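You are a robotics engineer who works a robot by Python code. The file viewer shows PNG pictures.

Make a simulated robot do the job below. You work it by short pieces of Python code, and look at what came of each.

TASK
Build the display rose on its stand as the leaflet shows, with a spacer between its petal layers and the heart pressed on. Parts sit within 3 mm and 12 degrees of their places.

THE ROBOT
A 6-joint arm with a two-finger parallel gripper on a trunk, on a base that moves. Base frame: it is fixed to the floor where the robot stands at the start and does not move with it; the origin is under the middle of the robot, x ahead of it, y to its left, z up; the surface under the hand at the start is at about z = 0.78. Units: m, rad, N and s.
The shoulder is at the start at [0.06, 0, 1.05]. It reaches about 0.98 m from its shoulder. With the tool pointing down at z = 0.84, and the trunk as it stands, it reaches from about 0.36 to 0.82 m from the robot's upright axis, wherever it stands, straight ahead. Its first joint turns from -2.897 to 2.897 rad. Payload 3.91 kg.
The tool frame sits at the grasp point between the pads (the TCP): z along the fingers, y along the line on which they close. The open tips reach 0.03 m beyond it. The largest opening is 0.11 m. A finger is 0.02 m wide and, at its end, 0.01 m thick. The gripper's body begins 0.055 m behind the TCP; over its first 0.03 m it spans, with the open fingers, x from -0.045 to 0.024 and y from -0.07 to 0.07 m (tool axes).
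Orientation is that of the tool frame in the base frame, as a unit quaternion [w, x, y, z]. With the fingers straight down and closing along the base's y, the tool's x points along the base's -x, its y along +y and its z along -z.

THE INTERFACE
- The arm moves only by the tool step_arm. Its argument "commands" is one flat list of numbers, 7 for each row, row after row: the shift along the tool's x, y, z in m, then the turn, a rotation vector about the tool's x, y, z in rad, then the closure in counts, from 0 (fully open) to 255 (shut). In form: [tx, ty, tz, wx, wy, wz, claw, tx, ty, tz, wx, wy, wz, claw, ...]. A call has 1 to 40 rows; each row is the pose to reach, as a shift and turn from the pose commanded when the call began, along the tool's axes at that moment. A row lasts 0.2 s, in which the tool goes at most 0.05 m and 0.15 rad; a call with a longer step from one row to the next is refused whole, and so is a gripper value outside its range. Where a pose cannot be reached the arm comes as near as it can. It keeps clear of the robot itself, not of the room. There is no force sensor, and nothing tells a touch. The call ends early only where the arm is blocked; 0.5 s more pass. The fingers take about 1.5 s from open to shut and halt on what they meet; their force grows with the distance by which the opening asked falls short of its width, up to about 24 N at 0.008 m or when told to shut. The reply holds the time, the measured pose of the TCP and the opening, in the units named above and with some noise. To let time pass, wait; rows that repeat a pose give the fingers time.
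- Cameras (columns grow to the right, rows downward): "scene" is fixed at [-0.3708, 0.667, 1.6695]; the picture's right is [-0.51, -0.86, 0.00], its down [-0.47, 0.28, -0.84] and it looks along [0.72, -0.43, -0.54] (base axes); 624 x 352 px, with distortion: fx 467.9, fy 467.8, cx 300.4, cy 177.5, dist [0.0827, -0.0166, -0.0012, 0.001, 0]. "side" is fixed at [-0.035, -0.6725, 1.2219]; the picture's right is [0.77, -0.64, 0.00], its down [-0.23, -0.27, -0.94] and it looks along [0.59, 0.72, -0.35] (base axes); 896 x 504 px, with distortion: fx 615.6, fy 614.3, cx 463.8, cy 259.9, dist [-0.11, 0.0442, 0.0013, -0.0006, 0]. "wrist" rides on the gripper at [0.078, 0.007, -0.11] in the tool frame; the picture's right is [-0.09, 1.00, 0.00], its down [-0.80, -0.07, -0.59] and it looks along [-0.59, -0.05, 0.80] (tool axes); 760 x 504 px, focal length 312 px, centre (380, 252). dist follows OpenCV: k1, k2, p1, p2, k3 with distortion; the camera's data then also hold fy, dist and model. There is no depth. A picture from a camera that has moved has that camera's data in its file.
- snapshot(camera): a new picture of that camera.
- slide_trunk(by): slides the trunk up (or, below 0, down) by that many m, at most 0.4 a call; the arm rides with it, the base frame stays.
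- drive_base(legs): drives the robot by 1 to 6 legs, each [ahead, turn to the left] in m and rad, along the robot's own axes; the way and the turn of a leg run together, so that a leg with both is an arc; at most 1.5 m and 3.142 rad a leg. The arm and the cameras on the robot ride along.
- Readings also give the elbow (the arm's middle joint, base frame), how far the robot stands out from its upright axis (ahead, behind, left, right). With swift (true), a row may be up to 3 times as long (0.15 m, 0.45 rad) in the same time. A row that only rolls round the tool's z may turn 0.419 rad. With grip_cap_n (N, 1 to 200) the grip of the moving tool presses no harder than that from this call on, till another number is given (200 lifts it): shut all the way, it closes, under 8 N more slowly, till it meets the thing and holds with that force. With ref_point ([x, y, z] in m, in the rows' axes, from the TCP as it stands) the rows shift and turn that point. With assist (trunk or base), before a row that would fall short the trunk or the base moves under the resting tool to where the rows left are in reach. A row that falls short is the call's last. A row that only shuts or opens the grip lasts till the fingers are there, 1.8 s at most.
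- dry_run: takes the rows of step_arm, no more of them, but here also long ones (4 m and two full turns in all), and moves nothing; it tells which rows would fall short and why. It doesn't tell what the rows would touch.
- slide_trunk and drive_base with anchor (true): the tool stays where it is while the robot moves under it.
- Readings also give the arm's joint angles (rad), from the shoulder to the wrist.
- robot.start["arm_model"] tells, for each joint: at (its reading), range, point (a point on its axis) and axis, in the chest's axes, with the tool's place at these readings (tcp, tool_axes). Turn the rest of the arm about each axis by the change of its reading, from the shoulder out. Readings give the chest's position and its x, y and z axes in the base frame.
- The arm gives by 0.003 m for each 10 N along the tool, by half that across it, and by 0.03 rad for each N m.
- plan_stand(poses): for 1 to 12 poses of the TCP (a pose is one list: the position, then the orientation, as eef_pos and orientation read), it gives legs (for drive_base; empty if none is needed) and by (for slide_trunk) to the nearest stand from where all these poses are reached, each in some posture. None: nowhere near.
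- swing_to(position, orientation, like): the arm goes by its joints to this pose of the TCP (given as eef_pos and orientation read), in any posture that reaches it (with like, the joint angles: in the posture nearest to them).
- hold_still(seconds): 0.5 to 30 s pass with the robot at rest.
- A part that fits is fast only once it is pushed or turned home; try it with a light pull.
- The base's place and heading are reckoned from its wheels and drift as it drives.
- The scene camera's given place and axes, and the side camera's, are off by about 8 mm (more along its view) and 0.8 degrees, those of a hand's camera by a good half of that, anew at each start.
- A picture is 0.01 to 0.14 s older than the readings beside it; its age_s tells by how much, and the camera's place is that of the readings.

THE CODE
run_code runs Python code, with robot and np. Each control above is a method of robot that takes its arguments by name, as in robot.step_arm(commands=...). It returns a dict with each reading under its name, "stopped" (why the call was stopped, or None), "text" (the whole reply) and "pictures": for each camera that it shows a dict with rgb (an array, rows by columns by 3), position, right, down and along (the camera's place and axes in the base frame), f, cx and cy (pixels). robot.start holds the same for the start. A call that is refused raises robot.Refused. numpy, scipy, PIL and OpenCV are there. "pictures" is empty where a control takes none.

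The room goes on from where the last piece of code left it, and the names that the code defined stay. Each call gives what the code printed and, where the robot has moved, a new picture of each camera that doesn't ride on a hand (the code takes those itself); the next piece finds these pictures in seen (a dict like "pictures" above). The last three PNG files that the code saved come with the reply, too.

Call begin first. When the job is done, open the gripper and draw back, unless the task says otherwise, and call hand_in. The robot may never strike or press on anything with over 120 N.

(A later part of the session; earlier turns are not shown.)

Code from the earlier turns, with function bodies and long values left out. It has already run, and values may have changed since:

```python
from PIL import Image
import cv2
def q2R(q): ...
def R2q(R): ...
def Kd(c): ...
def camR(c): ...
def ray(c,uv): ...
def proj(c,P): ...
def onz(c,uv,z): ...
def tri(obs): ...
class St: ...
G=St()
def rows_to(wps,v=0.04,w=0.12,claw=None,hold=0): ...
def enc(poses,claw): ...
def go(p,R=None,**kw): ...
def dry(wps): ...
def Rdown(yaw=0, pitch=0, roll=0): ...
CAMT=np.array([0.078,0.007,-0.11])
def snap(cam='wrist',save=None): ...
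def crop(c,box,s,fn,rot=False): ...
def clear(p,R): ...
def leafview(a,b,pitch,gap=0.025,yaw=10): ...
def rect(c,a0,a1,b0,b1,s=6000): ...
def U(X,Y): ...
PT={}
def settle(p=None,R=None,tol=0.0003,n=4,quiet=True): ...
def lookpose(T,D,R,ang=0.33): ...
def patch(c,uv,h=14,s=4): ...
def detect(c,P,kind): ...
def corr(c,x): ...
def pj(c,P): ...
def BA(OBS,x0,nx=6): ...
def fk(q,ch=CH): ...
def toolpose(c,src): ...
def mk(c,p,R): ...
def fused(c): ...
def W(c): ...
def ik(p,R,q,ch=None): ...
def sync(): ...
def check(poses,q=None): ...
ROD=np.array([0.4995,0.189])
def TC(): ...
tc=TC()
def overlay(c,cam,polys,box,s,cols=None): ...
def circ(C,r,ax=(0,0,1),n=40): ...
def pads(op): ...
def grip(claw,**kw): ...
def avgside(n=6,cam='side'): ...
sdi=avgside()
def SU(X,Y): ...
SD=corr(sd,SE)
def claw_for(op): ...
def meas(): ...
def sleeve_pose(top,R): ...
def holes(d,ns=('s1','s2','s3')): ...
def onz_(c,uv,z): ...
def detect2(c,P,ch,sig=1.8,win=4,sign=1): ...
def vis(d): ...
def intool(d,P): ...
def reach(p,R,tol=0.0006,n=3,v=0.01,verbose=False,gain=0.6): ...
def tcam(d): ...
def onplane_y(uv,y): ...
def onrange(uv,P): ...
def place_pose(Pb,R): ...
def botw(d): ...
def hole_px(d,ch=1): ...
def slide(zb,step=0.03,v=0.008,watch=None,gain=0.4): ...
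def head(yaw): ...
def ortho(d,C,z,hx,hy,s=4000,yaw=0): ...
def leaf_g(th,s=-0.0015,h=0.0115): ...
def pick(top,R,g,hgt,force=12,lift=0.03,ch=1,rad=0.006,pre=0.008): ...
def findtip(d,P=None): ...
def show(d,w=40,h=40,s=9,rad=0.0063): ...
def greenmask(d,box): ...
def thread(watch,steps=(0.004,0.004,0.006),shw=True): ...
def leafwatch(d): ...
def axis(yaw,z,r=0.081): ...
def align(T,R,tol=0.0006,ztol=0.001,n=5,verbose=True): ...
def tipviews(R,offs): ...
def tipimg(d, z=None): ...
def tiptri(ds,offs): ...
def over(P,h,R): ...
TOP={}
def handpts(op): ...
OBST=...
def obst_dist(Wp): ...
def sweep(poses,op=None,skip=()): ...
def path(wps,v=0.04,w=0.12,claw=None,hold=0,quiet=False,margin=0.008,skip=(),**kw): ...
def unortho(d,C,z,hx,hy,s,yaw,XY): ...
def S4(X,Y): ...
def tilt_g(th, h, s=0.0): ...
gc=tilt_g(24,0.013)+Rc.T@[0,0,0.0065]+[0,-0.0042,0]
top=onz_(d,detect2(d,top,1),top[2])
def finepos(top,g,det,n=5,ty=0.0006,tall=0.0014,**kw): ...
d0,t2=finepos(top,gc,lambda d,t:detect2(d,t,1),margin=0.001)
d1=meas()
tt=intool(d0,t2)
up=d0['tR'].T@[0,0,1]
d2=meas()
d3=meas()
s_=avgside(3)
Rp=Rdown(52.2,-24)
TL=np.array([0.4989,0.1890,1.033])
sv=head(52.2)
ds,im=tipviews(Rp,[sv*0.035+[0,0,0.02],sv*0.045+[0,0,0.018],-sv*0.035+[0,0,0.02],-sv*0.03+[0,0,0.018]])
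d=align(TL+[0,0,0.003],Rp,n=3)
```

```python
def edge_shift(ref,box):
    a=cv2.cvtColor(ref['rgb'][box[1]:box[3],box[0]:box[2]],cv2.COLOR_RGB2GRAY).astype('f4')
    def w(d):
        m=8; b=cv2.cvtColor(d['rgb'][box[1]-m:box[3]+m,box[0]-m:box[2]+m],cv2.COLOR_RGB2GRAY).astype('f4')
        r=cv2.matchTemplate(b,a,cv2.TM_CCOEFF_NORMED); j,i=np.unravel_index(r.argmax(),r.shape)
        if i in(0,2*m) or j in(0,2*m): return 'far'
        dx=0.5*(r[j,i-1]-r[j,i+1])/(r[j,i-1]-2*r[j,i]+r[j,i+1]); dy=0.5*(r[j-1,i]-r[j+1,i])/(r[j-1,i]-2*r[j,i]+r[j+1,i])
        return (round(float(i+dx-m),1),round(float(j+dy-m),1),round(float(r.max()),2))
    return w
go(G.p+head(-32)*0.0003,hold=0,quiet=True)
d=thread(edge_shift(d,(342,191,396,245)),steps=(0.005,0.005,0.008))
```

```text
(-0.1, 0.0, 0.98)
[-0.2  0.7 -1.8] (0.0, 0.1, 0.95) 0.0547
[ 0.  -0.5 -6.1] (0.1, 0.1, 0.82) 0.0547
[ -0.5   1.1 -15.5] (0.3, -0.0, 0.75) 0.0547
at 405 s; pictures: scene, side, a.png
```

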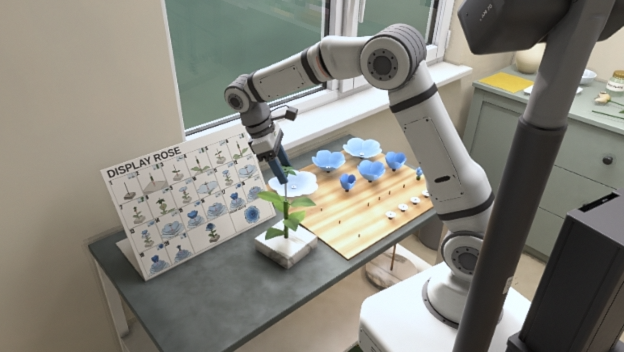

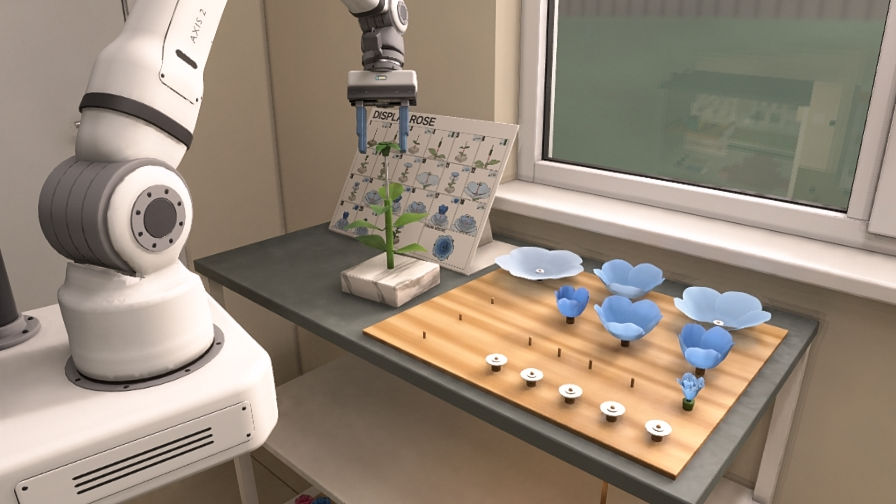

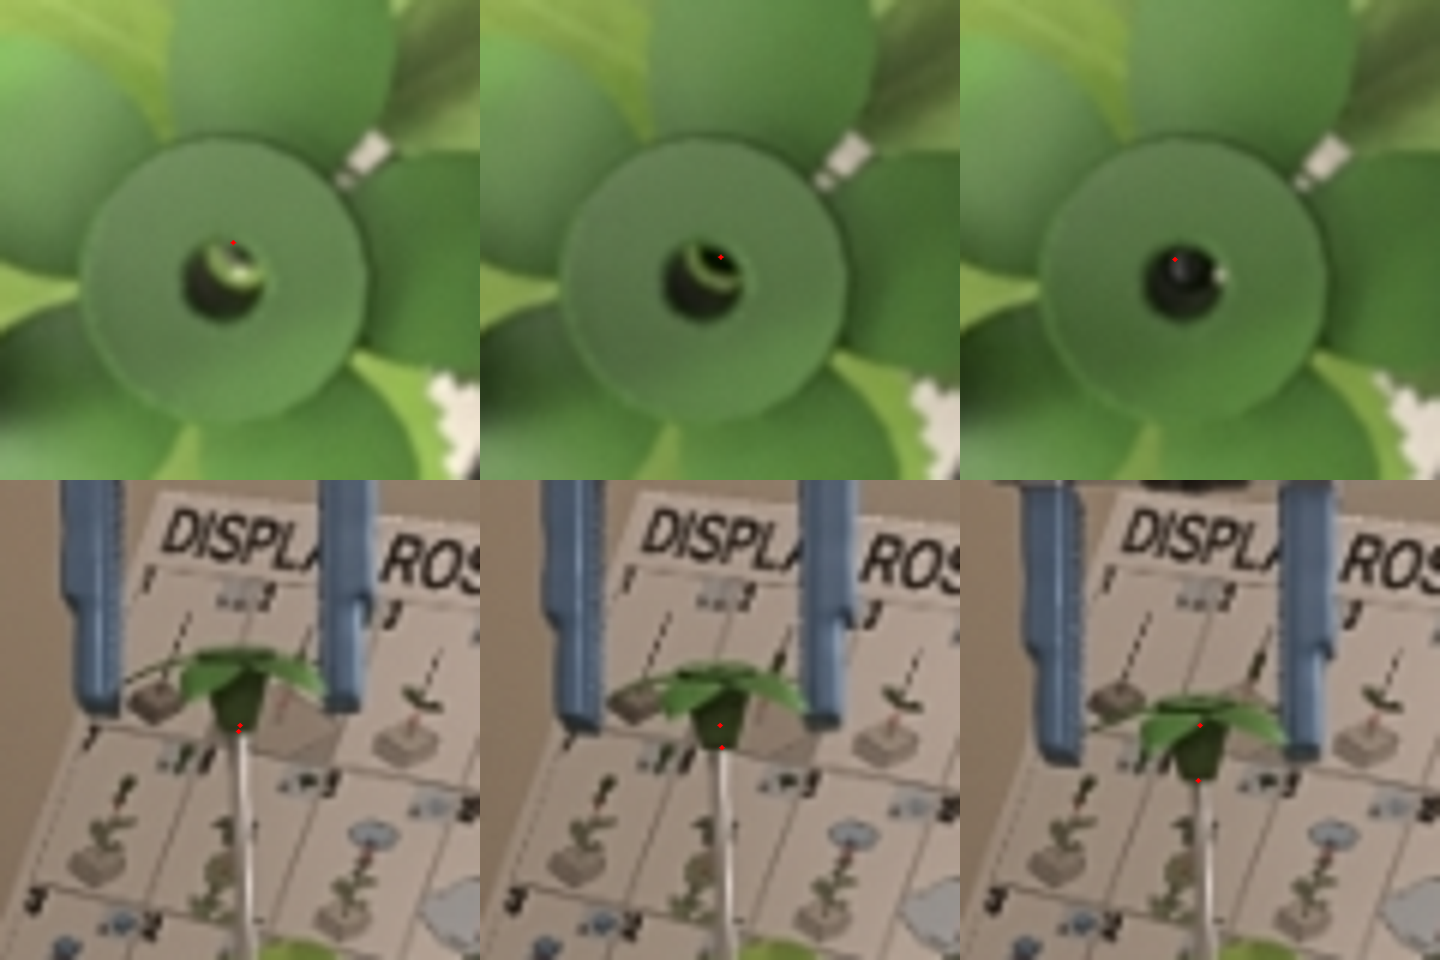

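```python
G.skip={'rod','leaves'}
go(G.p+[0.0003,-0.0004,-0.005],v=0.005,quiet=True)
d=slide(0.951,gain=0.15)
d=slide(0.9438,v=0.003,gain=0)
s1_=avgside(3)
print(grip(claw_for(0.068))); G.held=np.zeros((0,3))
path([(G.p+[0,0,0.03],None,0.008),(G.p+[0,0,0.11],None,0.02)],hold=1,quiet=True)
G.skip=set(); OBST['leaves']=(ROD,0.083,0.78,0.967)
d=meas(); s_=avgside(3)
im=ortho(d,TL,0.957,0.045,0.045,8000,18.2).copy()
for k in range(5): cv2.line(im,(360,360),(int(360+330*np.cos(np.radians(72*k))),int(360-330*np.sin(np.radians(72*k)))),(255,0,0),1)
Image.fromarray(np.hstack([im,overlay(s_,SD,[np.r_[TL[:2],z] for z in(0.929,0.943,0.9665)],(345,135,435,225),8)])).save('a.png')
```

```text
z 0.9829 off [ 0.9 -0.3] cmd [-1.   0.4] 0.0547 
z 0.954 off [-1.  -0.1] cmd [-1.1  0.5] 0.0548 
z 0.9503 off [-0.  -0.1] cmd [-1.   0.5] 0.0548 
z 0.9444 off [-0.1 -0.3] cmd [-1.   0.5] 0.0548 
0.0679
at 413 s; pictures: scene, side, a.png
```

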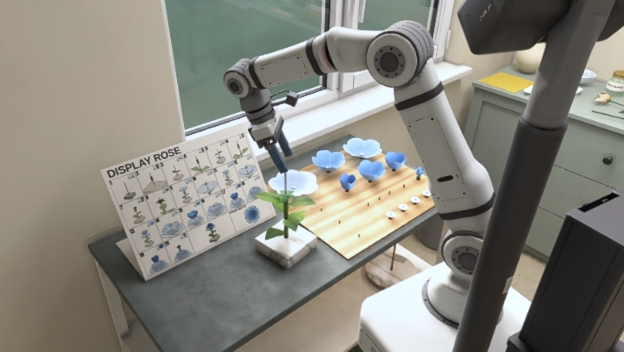

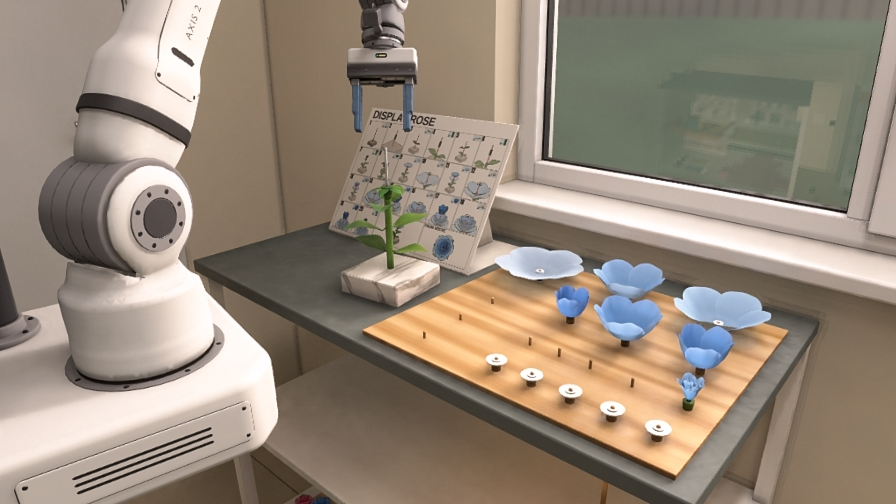

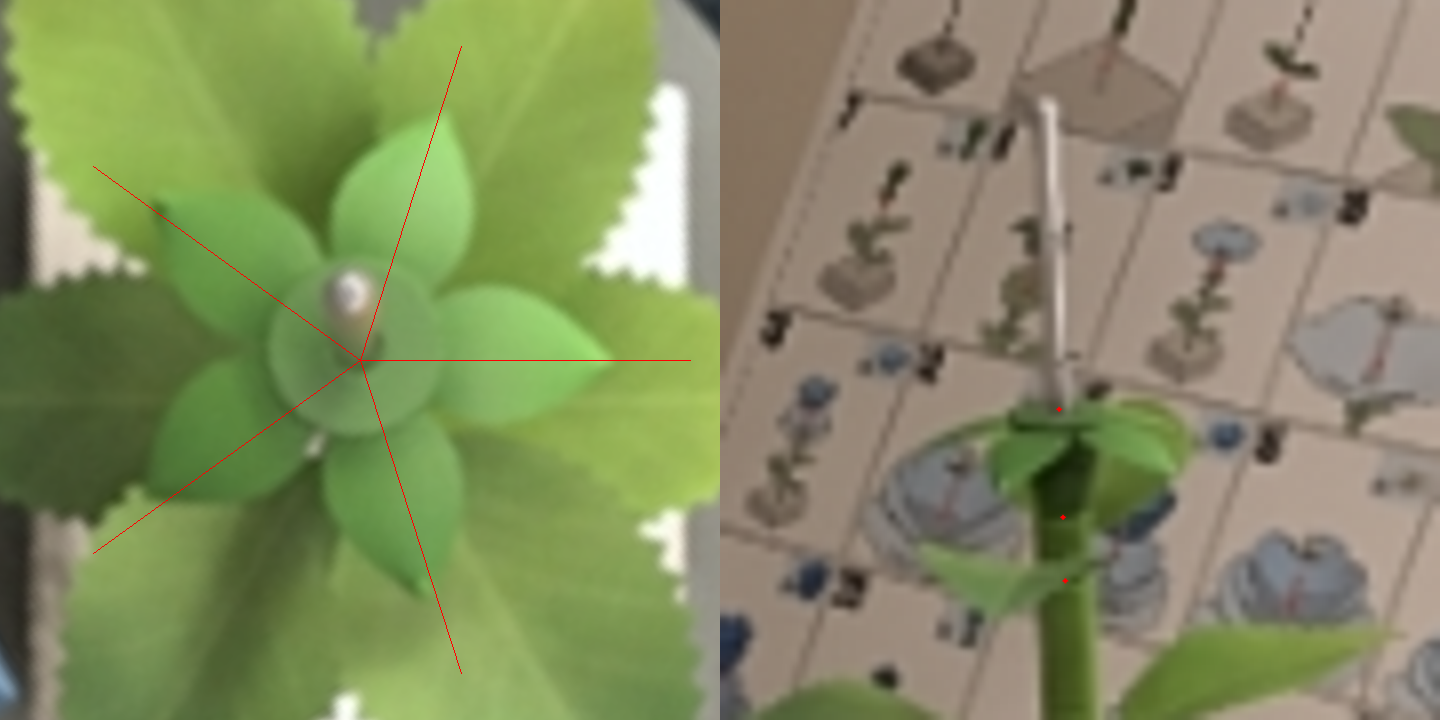

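```python
def campose(C,R): return np.array(C)-R@CAMT
cands=[((0.51,-0.11,0.855),38,50),((0.47,-0.10,0.86),-30,45),((0.50,-0.33,0.86),40,45),((0.55,0.02,0.87),-60,42)]
for C,yaw,pit in cands:
    R=Rdown(yaw,pit); p=campose(C,R); q,e=ik(p,R,[0.2,0.5,0,2.0,np.sign(yaw+15)*1.2,0.6,-np.sign(yaw+15)*1.5])
    dd=obst_dist(p+handpts(0.11)@R.T); print(C,yaw,p,sorted([(round(float(v),4),k) for k,v in dd.items()])[:3],q,e)
```

```text
(0.51, -0.11, 0.855) 38 [ 0.6202 -0.0328  0.844 ] [(-0.006, 'P6'), (0.0277, 'P1'), (0.0311, 'board')] [ 0.2877  0.7556  0.      2.0652  1.9092  0.7221 -2.7425] 1.799372084137663e-06
(0.47, -0.1, 0.86) -30 [ 0.5816 -0.1725  0.8374] [(-0.0155, 'P6'), (0.0158, 'P4'), (0.0231, 'board')] [ 0.2464  0.6931  0.      2.2131 -2.77    0.5618  3.0215] 2.323461407997786e-09
(0.5, -0.33, 0.86) 40 [ 0.6063 -0.2499  0.8374] [(-0.0192, 'P5'), (0.0033, 'P4'), (0.0231, 'board')] [ 0.6675  0.8681  0.      1.7301  1.2338  0.8234 -2.3796] 1.5686185420953173e-06
(0.55, 0.02, 0.87) -60 [ 0.6097 -0.0974  0.8404] [(0.0123, 'P6'), (0.0255, 'P1'), (0.0255, 'board')] [-0.0455  0.7472  0.      1.9869 -1.5506  0.6362  2.5077] 8.52647899255753e-06
at 413 s; pictures: none, as the robot has not moved
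```

```python
LOW=[]
R=Rdown(36,48); p=campose((0.49,-0.075,0.858),R)
path([([0.58,-0.02,1.09],Rdown(36,0))],claw=0,quiet=True)
path([(p+[0,0,0.14],Rdown(50,25)),(p+[0,0,0.08],R),(p,R,0.015)],hold=1); LOW.append(meas())
path([(p+[0,0,0.08],R),(p+[0,0,0.14],Rdown(50,25)),([0.58,-0.05,0.98],Rdown(0,0))],quiet=True)
R=Rdown(-55,44); p=campose((0.515,0.015,0.868),R)
path([(p+[0,0,0.12],Rdown(-60,25)),(p+[0,0,0.07],R),(p,R,0.015)],hold=1); LOW.append(meas())
crop(LOW[0],(180,130,580,310),4,'a.png',rot=True); crop(LOW[1],(180,100,580,310),4,'b.png',rot=True)
```

```text
at [ 0.6025 -0.0019  0.8424] err mm [ 1.4 -1.  -3.4] rot [0.003 0.002 0.008] open 0.1098 t 418.4
Traceback (most recent call last):
  File "code69", line 8, in <module>
    path([(p+[0,0,0.12],Rdown(-60,25)),(p+[0,0,0.07],R),(p,R,0.015)],hold=1); LOW.append(meas())
    ~~~~^^^^^^^^^^^^^^^^^^^^^^^^^^^^^^^^^^^^^^^^^^^^^^^^^^^^^^^^^^^^^^^^^^^^
  File "code59", line 46, in path
    if s[0][0]<margin: raise RuntimeError('too close: %s'%s)
                       ^^^^^^^^^^^^^^^^^^^^^^^^^^^^^^^^^^^^^
RuntimeError: too close: [(-0.0026, 'P6'), (0.0282, 'leaves'), (0.0285, 'board')]
at 422 s; pictures: scene, side
```

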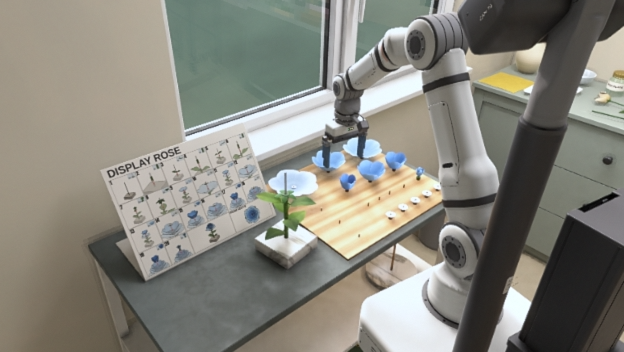

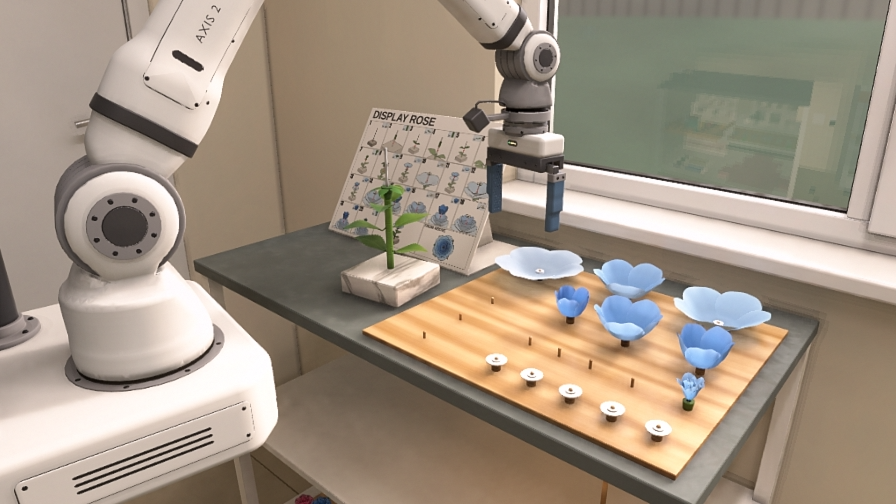

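```python
R=Rdown(-50,44); p=campose((0.475,-0.01,0.868),R)
path([(p+[0,0,0.12],Rdown(-60,25)),(p+[0,0,0.07],R),(p,R,0.015)],hold=1); LOW.append(meas())
crop(LOW[0],(180,130,580,310),4,'a.png',rot=True); crop(LOW[1],(180,100,580,310),4,'b.png',rot=True)
```

```text
Traceback (most recent call last):
  File "code70", line 3, in <module>
    path([(p+[0,0,0.12],Rdown(-60,25)),(p+[0,0,0.07],R),(p,R,0.015)],hold=1); LOW.append(meas())
    ~~~~^^^^^^^^^^^^^^^^^^^^^^^^^^^^^^^^^^^^^^^^^^^^^^^^^^^^^^^^^^^^^^^^^^^^
  File "code59", line 46, in path
    if s[0][0]<margin: raise RuntimeError('too close: %s'%s)
                       ^^^^^^^^^^^^^^^^^^^^^^^^^^^^^^^^^^^^^
RuntimeError: too close: [(-0.0086, 'P6'), (0.0285, 'board'), (0.0455, 'w1')]
at 422 s; pictures: none, as the robot has not moved
```

```python
ok=False
for C,yaw in[((0.45,-0.0,0.872),-52),((0.44,-0.01,0.872),-55),((0.45,0.0,0.885),-55),((0.46,0.0,0.895),-55)]:
    R=Rdown(yaw,44); p=campose(C,R); wp=[(p+[0,0,0.12],Rdown(-65,25)),(p+[0,0,0.07],R),(p,R,0.015)]
    ps=rows_to(wp)[0]; s=sweep(ps); bad,Q=check(ps); print(C,s,bad,Q[-1])
    if s[0][0]>0.01 and not bad: ok=True; break
if ok:
    path(wp,hold=1); LOW.append(meas()); crop(LOW[1],(180,100,580,310),4,'b.png',rot=True)
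crop(LOW[0],(180,130,580,310),4,'a.png',rot=True)
```

```text
(0.45, -0.0, 0.872) [(0.0162, 'P6'), (0.0272, 'w1'), (0.0325, 'board')] None [-0.011   0.634   0.      2.3083 -2.027   0.6622  2.8828]
at [ 0.5261 -0.1087  0.8471] err mm [ 3.1 -0.9 -0.4] rot [0.001 0.002 0.006] open 0.1098 t 426.5
at 426 s; pictures: scene, side, b.png, a.png
```

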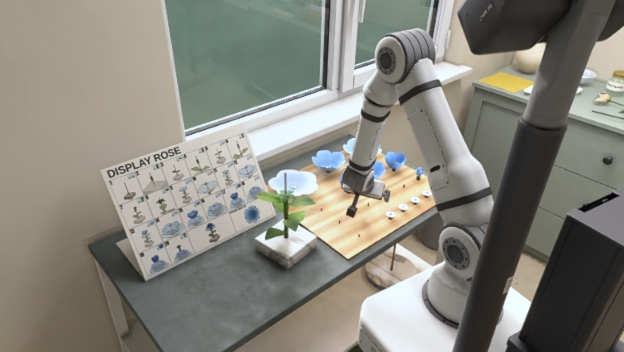

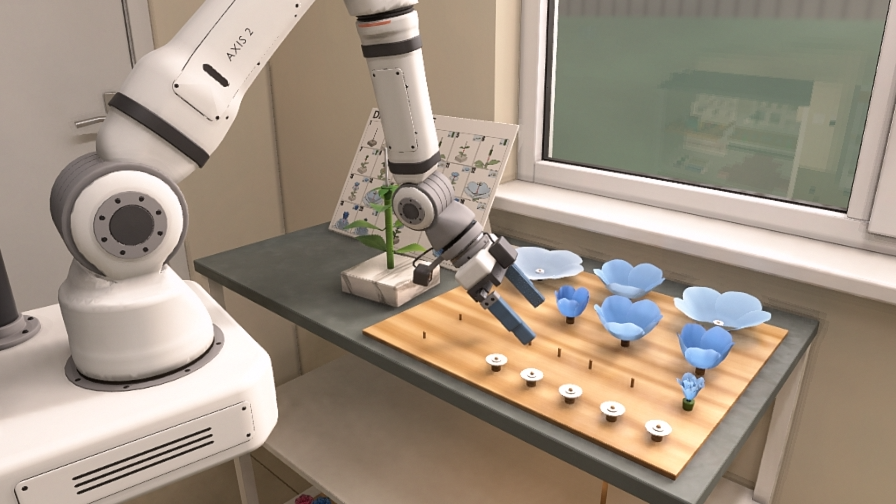

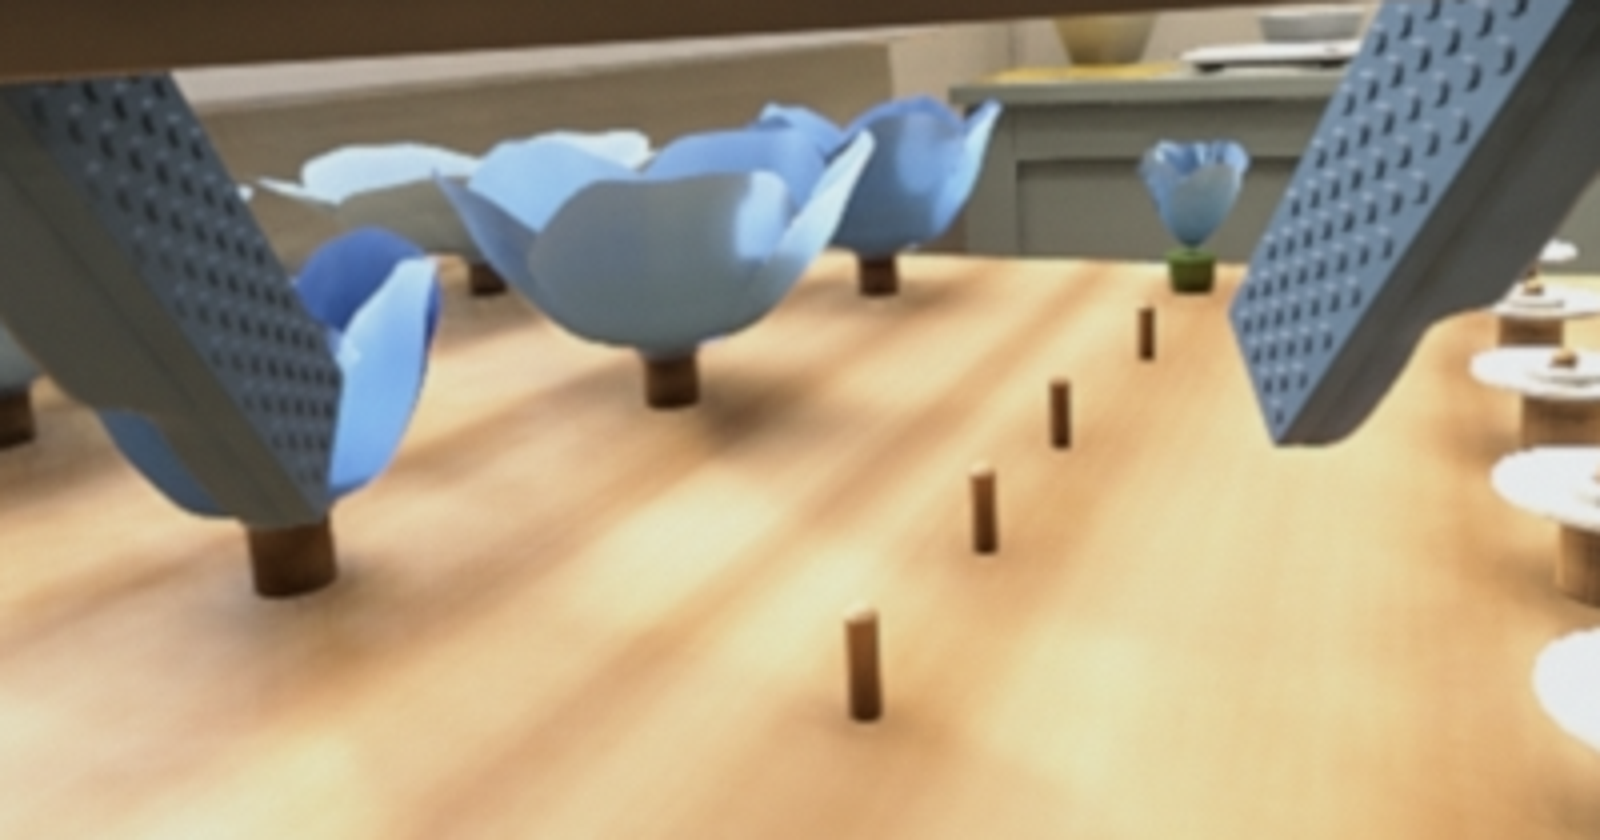

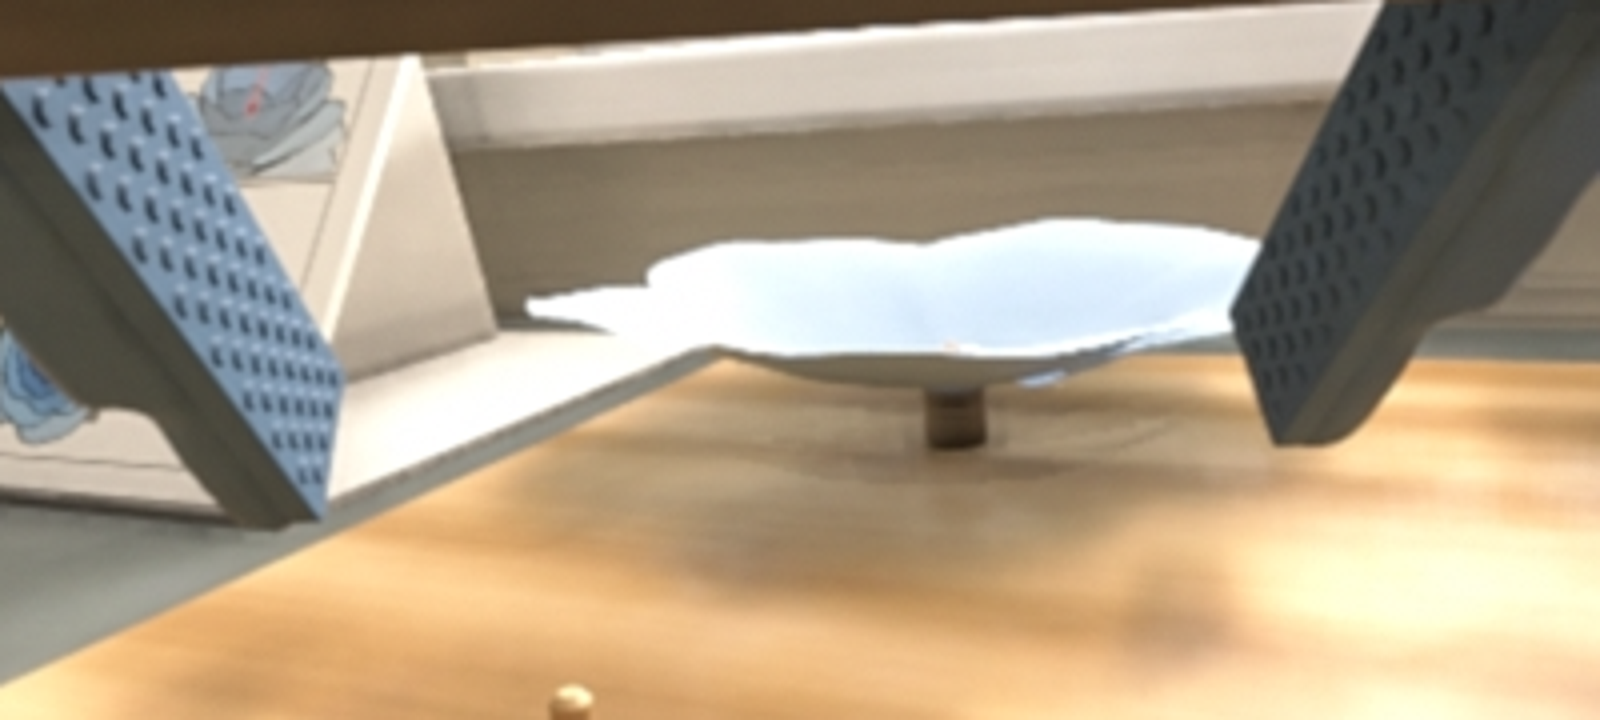

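```python
PT['P1']=np.r_[onz_(TOP['P1'],detect2(TOP['P1'],PT['P1'],2),0.806)]
for n in('P2','P3','P4','P5','P6'): PT[n]=onz_(TOP[n],detect2(TOP[n],PT[n],2),0.806)
print({n:PT[n] for n in PT if n[0]=='P'})
def elev(c,C,hx,z0,z1,s=8000,grid=True):
    v=np.array(C[:2])-c['position'][:2]; v/=np.linalg.norm(v); a=np.array([v[1],-v[0],0])
    uu,zz=np.meshgrid((np.arange(int(round(2*hx*s)))+0.5)/s-hx,z1-(np.arange(int(round((z1-z0)*s)))+0.5)/s)
    P=np.r_[C[:2],0]+uu[...,None]*a+zz[...,None]*np.array([0,0,1.])
    uv=(proj(c,P.reshape(-1,3)).reshape(P.shape[:2]+(2,)) if 'dist' in c else pj(c,P)).astype('f4')-0.5
    im=cv2.remap(c['rgb'],uv[...,0],uv[...,1],cv2.INTER_CUBIC)
    if grid:
        for x in np.arange(-0.1,0.101,0.01):
            for z in np.arange(0.78,1.1,0.01):
                cv2.circle(im,(int((x+hx)*s),int((z1-z)*s)),2 if abs(x)<1e-6 or abs(z-0.8)<1e-6 or abs(z-1.0)<1e-6 else 1,(255,0,0),-1)
    print('view heading',np.degrees(np.arctan2(v[1],v[0])).round(1),'elev',np.degrees(np.arctan2(c['position'][2]-C[2],np.linalg.norm(np.array(C[:2])-c['position'][:2]))).round(1))
    return im
Image.fromarray(np.vstack([elev(LOW[0],PT['P1'],0.09,0.78,0.85),elev(LOW[1],PT['P4'],0.09,0.78,0.87)])).save('a.png')
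s_=avgside(6); s_.update({k:SD[k] for k in('position','right','down','along')})
Image.fromarray(np.vstack([elev(sdi|{k:SD[k] for k in('position','right','down','along')},PT[n],0.09,0.78,0.87,6000) for n in('P1','P2','P3')])).save('b.png')
```

```text
{'P1': array([0.7193, 0.0382, 0.806 ]), 'P3': array([ 0.7618, -0.1246,  0.806 ]), 'P2': array([ 0.78 , -0.281,  0.806]), 'P6': array([ 0.6327, -0.1126,  0.806 ]), 'P4': array([ 0.6402, -0.2129,  0.806 ]), 'P5': array([ 0.6544, -0.327 ,  0.806 ])}
view heading 26.6 elev 11.3
view heading -48.4 elev 13.3
view heading 43.1 elev 21.6
view heading 25.5 elev 24.4
view heading 34.4 elev 22.9
at 426 s; pictures: a.png, b.png
```

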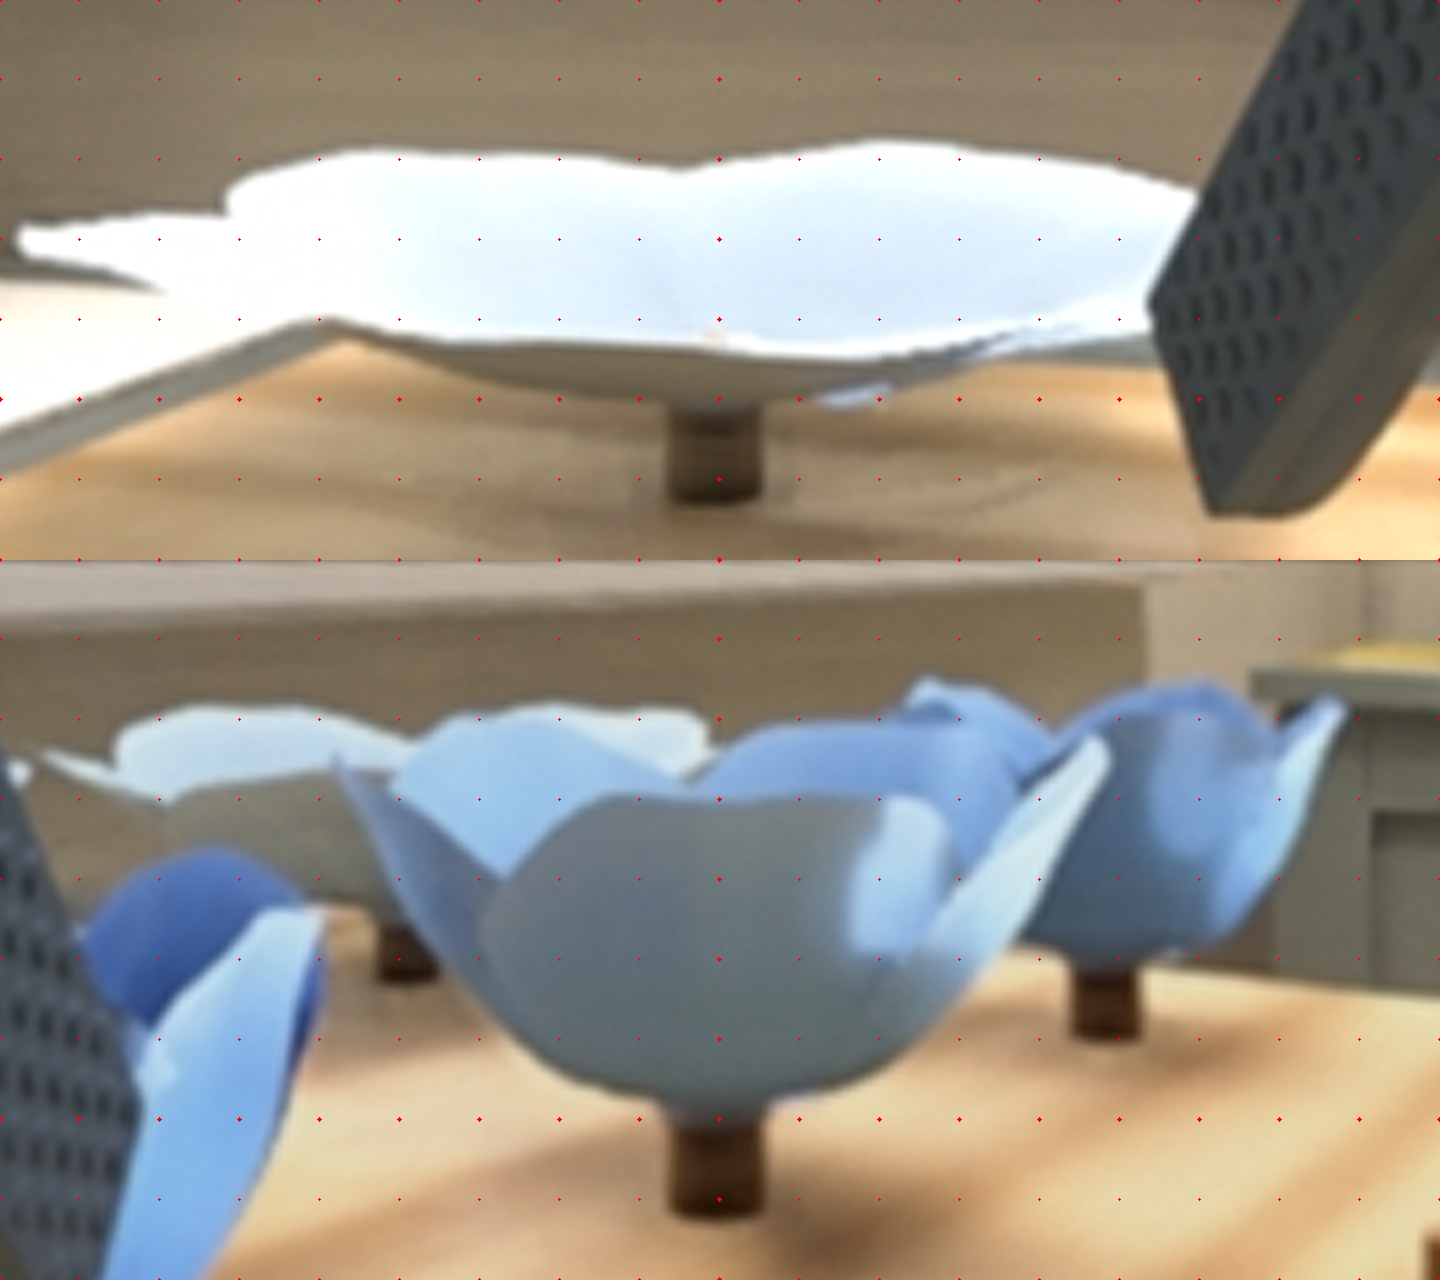

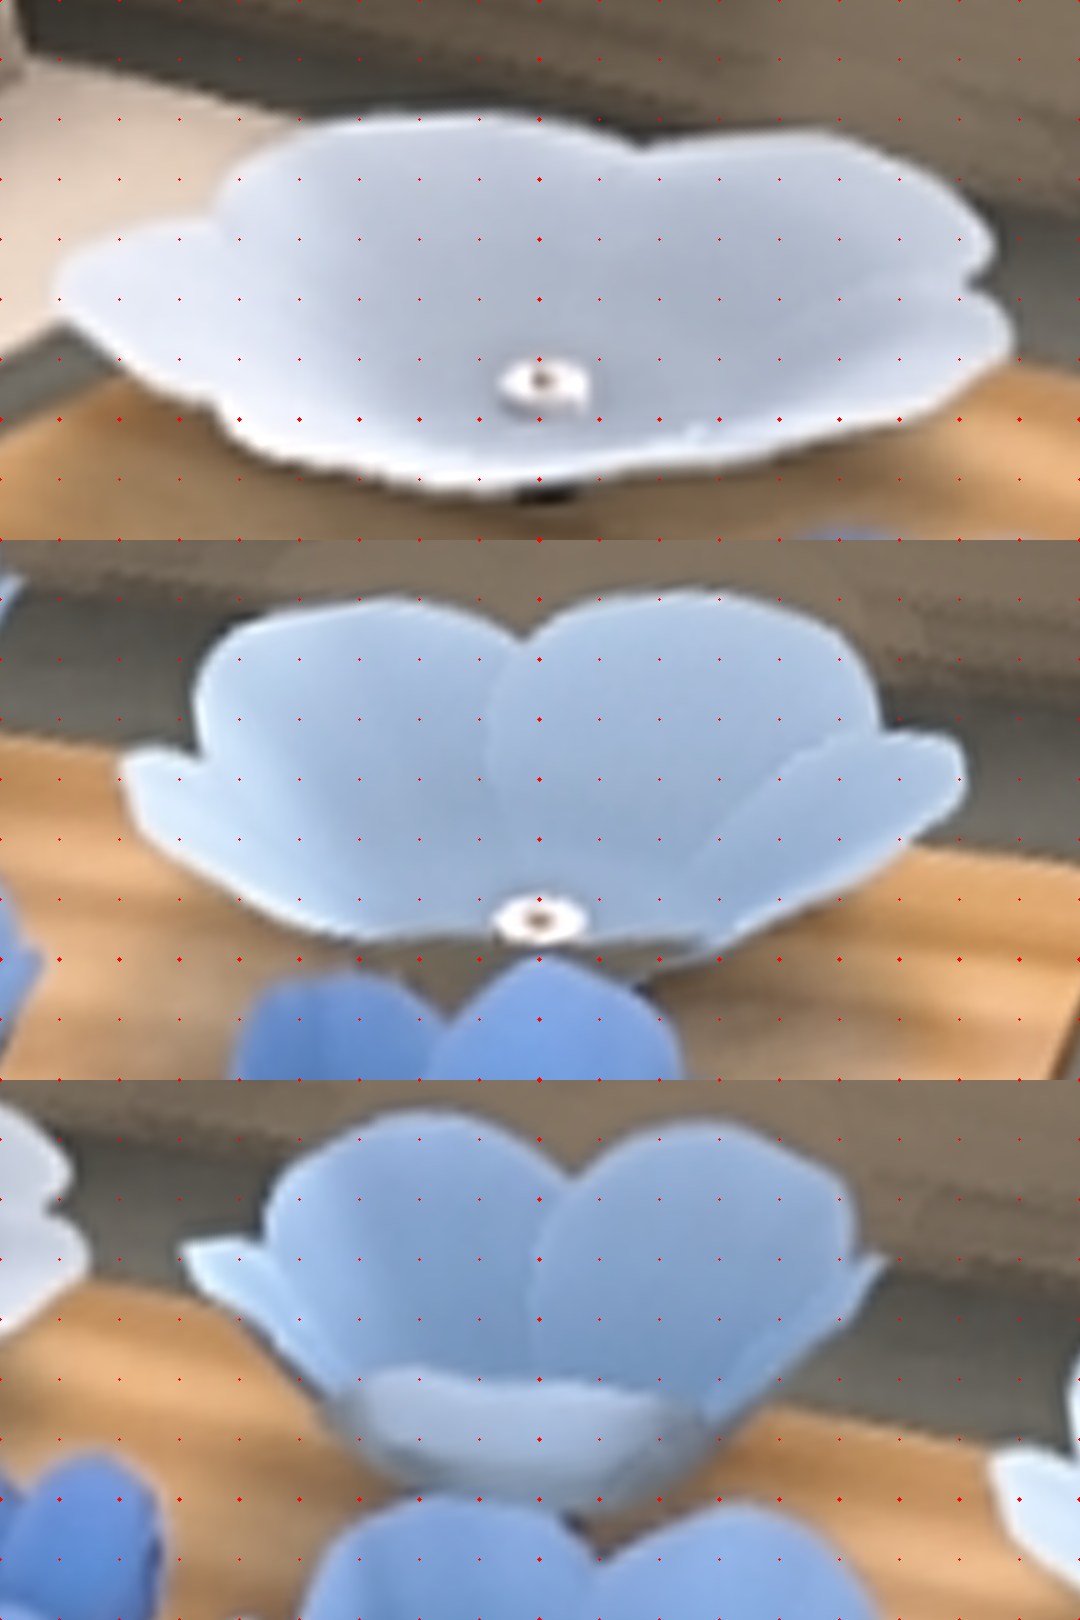

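```python
path([(G.p+[0,0,0.07],None),(G.p+[0,0,0.12],Rdown(-65,25)),([0.6,-0.05,0.98],Rdown(0,0))],quiet=True)
OBST['P1']=(PT['P1'][:2],0.083,0.78,0.823); OBST['P2']=(PT['P2'][:2],0.072,0.78,0.835); OBST['P3']=(PT['P3'][:2],0.059,0.78,0.843); OBST['P4']=(PT['P4'][:2],0.05,0.78,0.849)
Rh=Rdown(0,0); top=PT['P1'].copy(); top[2]=0.8062
gh=np.array([0,0.00055,0.030])
p=top-Rh@gh
path([(p+[0,0,0.06],Rh),(p+[0,0,0.025],Rh,0.015)],claw=claw_for(0.0175),hold=1,skip=('P1',))
G.skip={'P1','board'}
def dethub(d,t): return detect2(d,t,0,sig=4.5,win=4,sign=-1)
d=reach(p+[0,0,0.02],Rh,n=1); print(G.last['opening'],onz_(d,dethub(d,top),top[2]),onz_(d,detect2(d,top,2),top[2]))
s_=avgside(3)
Image.fromarray(np.hstack([overlay(d,d,[circ(top,0.00675)],(320,130,440,250),6),overlay(s_,SD,[top,d['tp']+d['tR']@gh],(505,215,575,287),10)])).save('a.png')
```

```text
at [0.7193 0.0377 0.8612] err mm [ 1.4 -0.5 -1.6] rot [0.002 0.008 0.004] open 0.0799 t 432.5
0.0648 [0.7186 0.0367 0.8062] [0.719  0.039  0.8062]
at 434 s; pictures: scene, side, a.png
```

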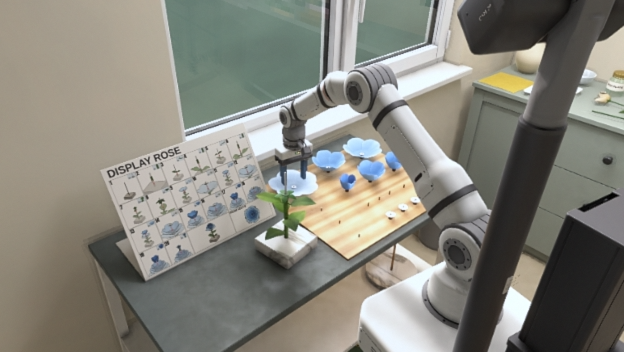

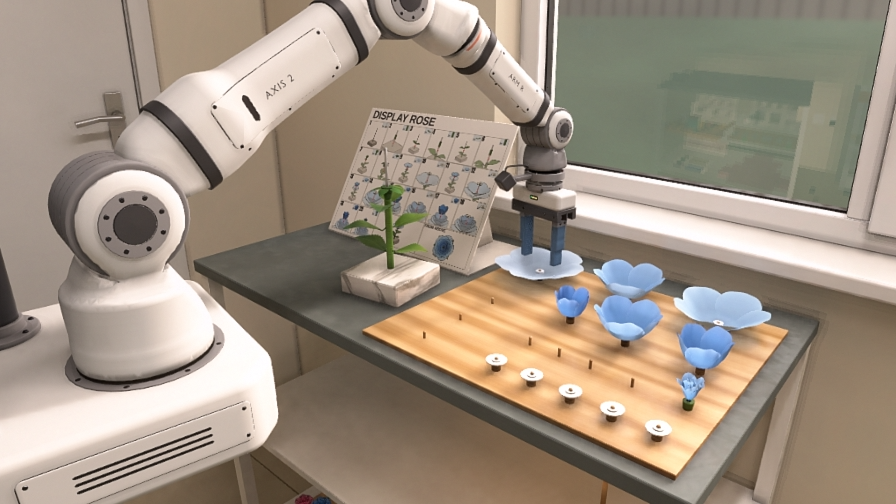

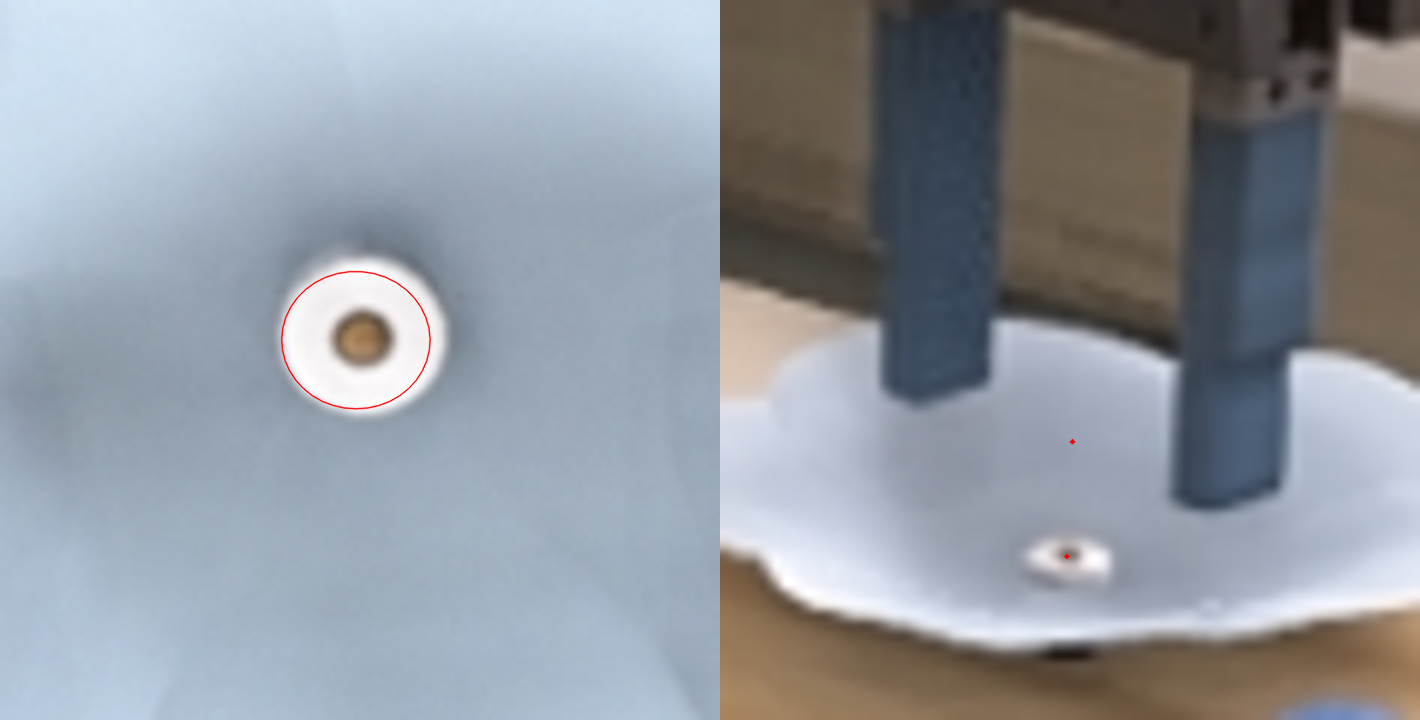

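```python
print(grip(claw_for(0.019),grip_cap_n=200))
detpin=lambda d,t: detect2(d,t,2)
d,t2=finepos(top,gh+[0,0,0.003],detpin,ty=0.0005,tall=0.0012)
def tipz(d): return (d['tp']+d['tR']@gh)[2]
def probe(n,step=0.001):
    out=[]
    for i in range(n):
        go(G.p-[0,0,step],v=0.002,hold=1,quiet=True); d=meas(); cz=(G.p+G.R@gh)[2]
        e=intool(d,onz_(d,detpin(d,t2),t2[2]))
        print('cmd %.4f meas %.4f diff %.1f'%(cz,tipz(d),(tipz(d)-cz)*1000),'hub in tool',(e*1000).round(1),detpin(d,t2).round(2))
    return d
print(tipz(d),(G.p+G.R@gh)[2])
d=probe(7)
s_=avgside(3)
Image.fromarray(np.hstack([overlay(d,d,[circ(t2,0.0075)],(320,140,440,260),6),overlay(s_,SD,[top,d['tp']+d['tR']@gh],(505,215,575,287),10)])).save('a.png')
```

```text
0.0187
  grasp err tool [ 0.5  0.8 18.4] world [ -0.5   0.8 -18.4]
  grasp err tool [0.7 0.2 1.2] world [-0.7  0.2 -1.2]
  grasp err tool [ 0.3 -0.4  0.7] world [-0.3 -0.4 -0.7]
0.8099174049853983 0.811556757010945
cmd 0.8106 meas 0.8099 diff -0.6 hub in tool [ 0.3  0.1 33.7] [379.05 202.72]
cmd 0.8096 meas 0.8081 diff -1.5 hub in tool [ 0.  -0.  31.9] [378.77 205.03]
cmd 0.8086 meas 0.8075 diff -1.1 hub in tool [ 0.4  0.1 31.3] [378.96 205.01]
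cmd 0.8076 meas 0.8064 diff -1.2 hub in tool [-0.4 -0.5 30.2] [377.85 207.59]
cmd 0.8066 meas 0.8055 diff -1.1 hub in tool [-0.4 -0.4 29.3] [377.97 208.36]
cmd 0.8056 meas 0.8050 diff -0.6 hub in tool [-0.1 -0.4 28.8] [378.03 208.43]
cmd 0.8046 meas 0.8051 diff 0.5 hub in tool [-0.2 -0.4 28.9] [377.91 208.53]
at 442 s; pictures: scene, side, a.png
```

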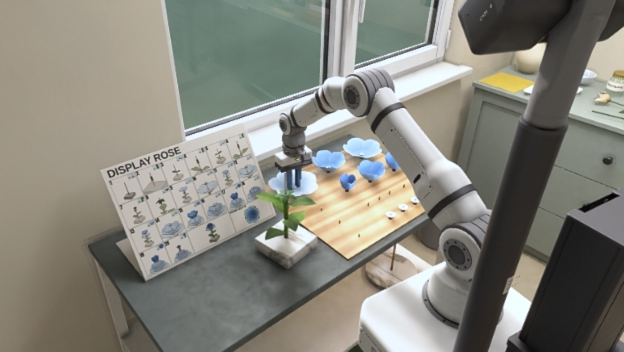

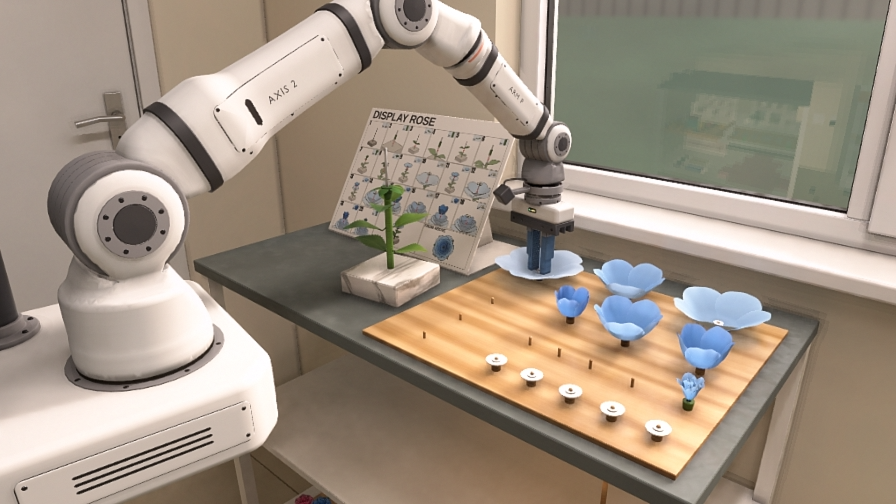

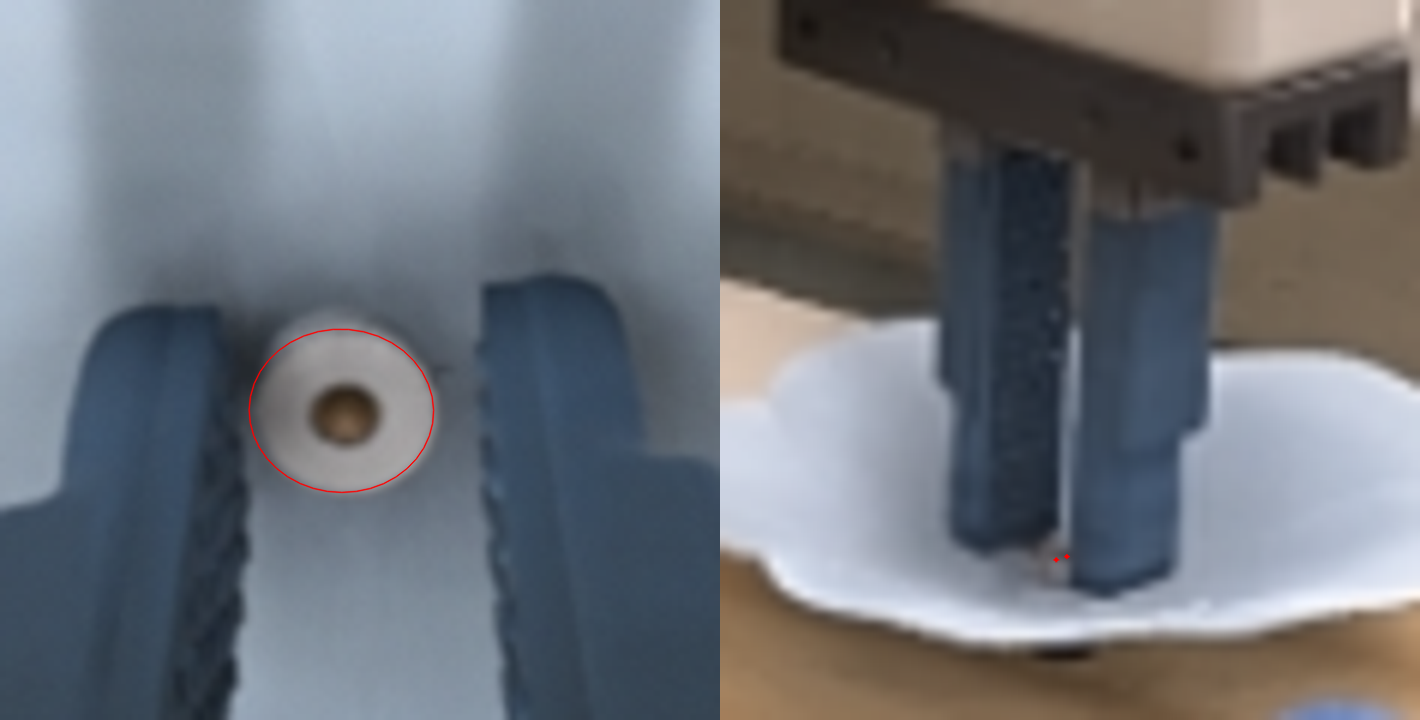

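```python
go(G.p+[0,-0.0008,0.003],v=0.003,hold=1,quiet=True)
d,t2=finepos(top,gh+[0,0,0.0005],detpin,ty=0.0004,tall=0.002,n=4)
d=probe(4)
d0=d
print(grip(255,grip_cap_n=200)); d1=meas(); print(tipz(d1),detpin(d1,t2))
Image.fromarray(np.hstack([overlay(x,x,[circ(t2,0.0075)],(320,140,440,260),6) for x in(d0,d1)])).save('a.png')
```

```text
grasp err tool [ 0.3  0.3 -0.6] world [-0.3  0.3  0.6]
cmd 0.8066 meas 0.8053 diff -1.3 hub in tool [ 0.1  0.8 29.1] [380.32 207.5 ]
cmd 0.8056 meas 0.8048 diff -0.7 hub in tool [ 0.3  0.9 28.6] [380.54 207.63]
cmd 0.8046 meas 0.8049 diff 0.3 hub in tool [ 0.2  0.9 28.7] [380.5 207.8]
cmd 0.8036 meas 0.8046 diff 1.1 hub in tool [ 0.3  0.9 28.4] [380.51 207.8 ]
0.0135
0.8047421290511654 [380.7905 208.0965]
at 446 s; pictures: scene, side, a.png
```

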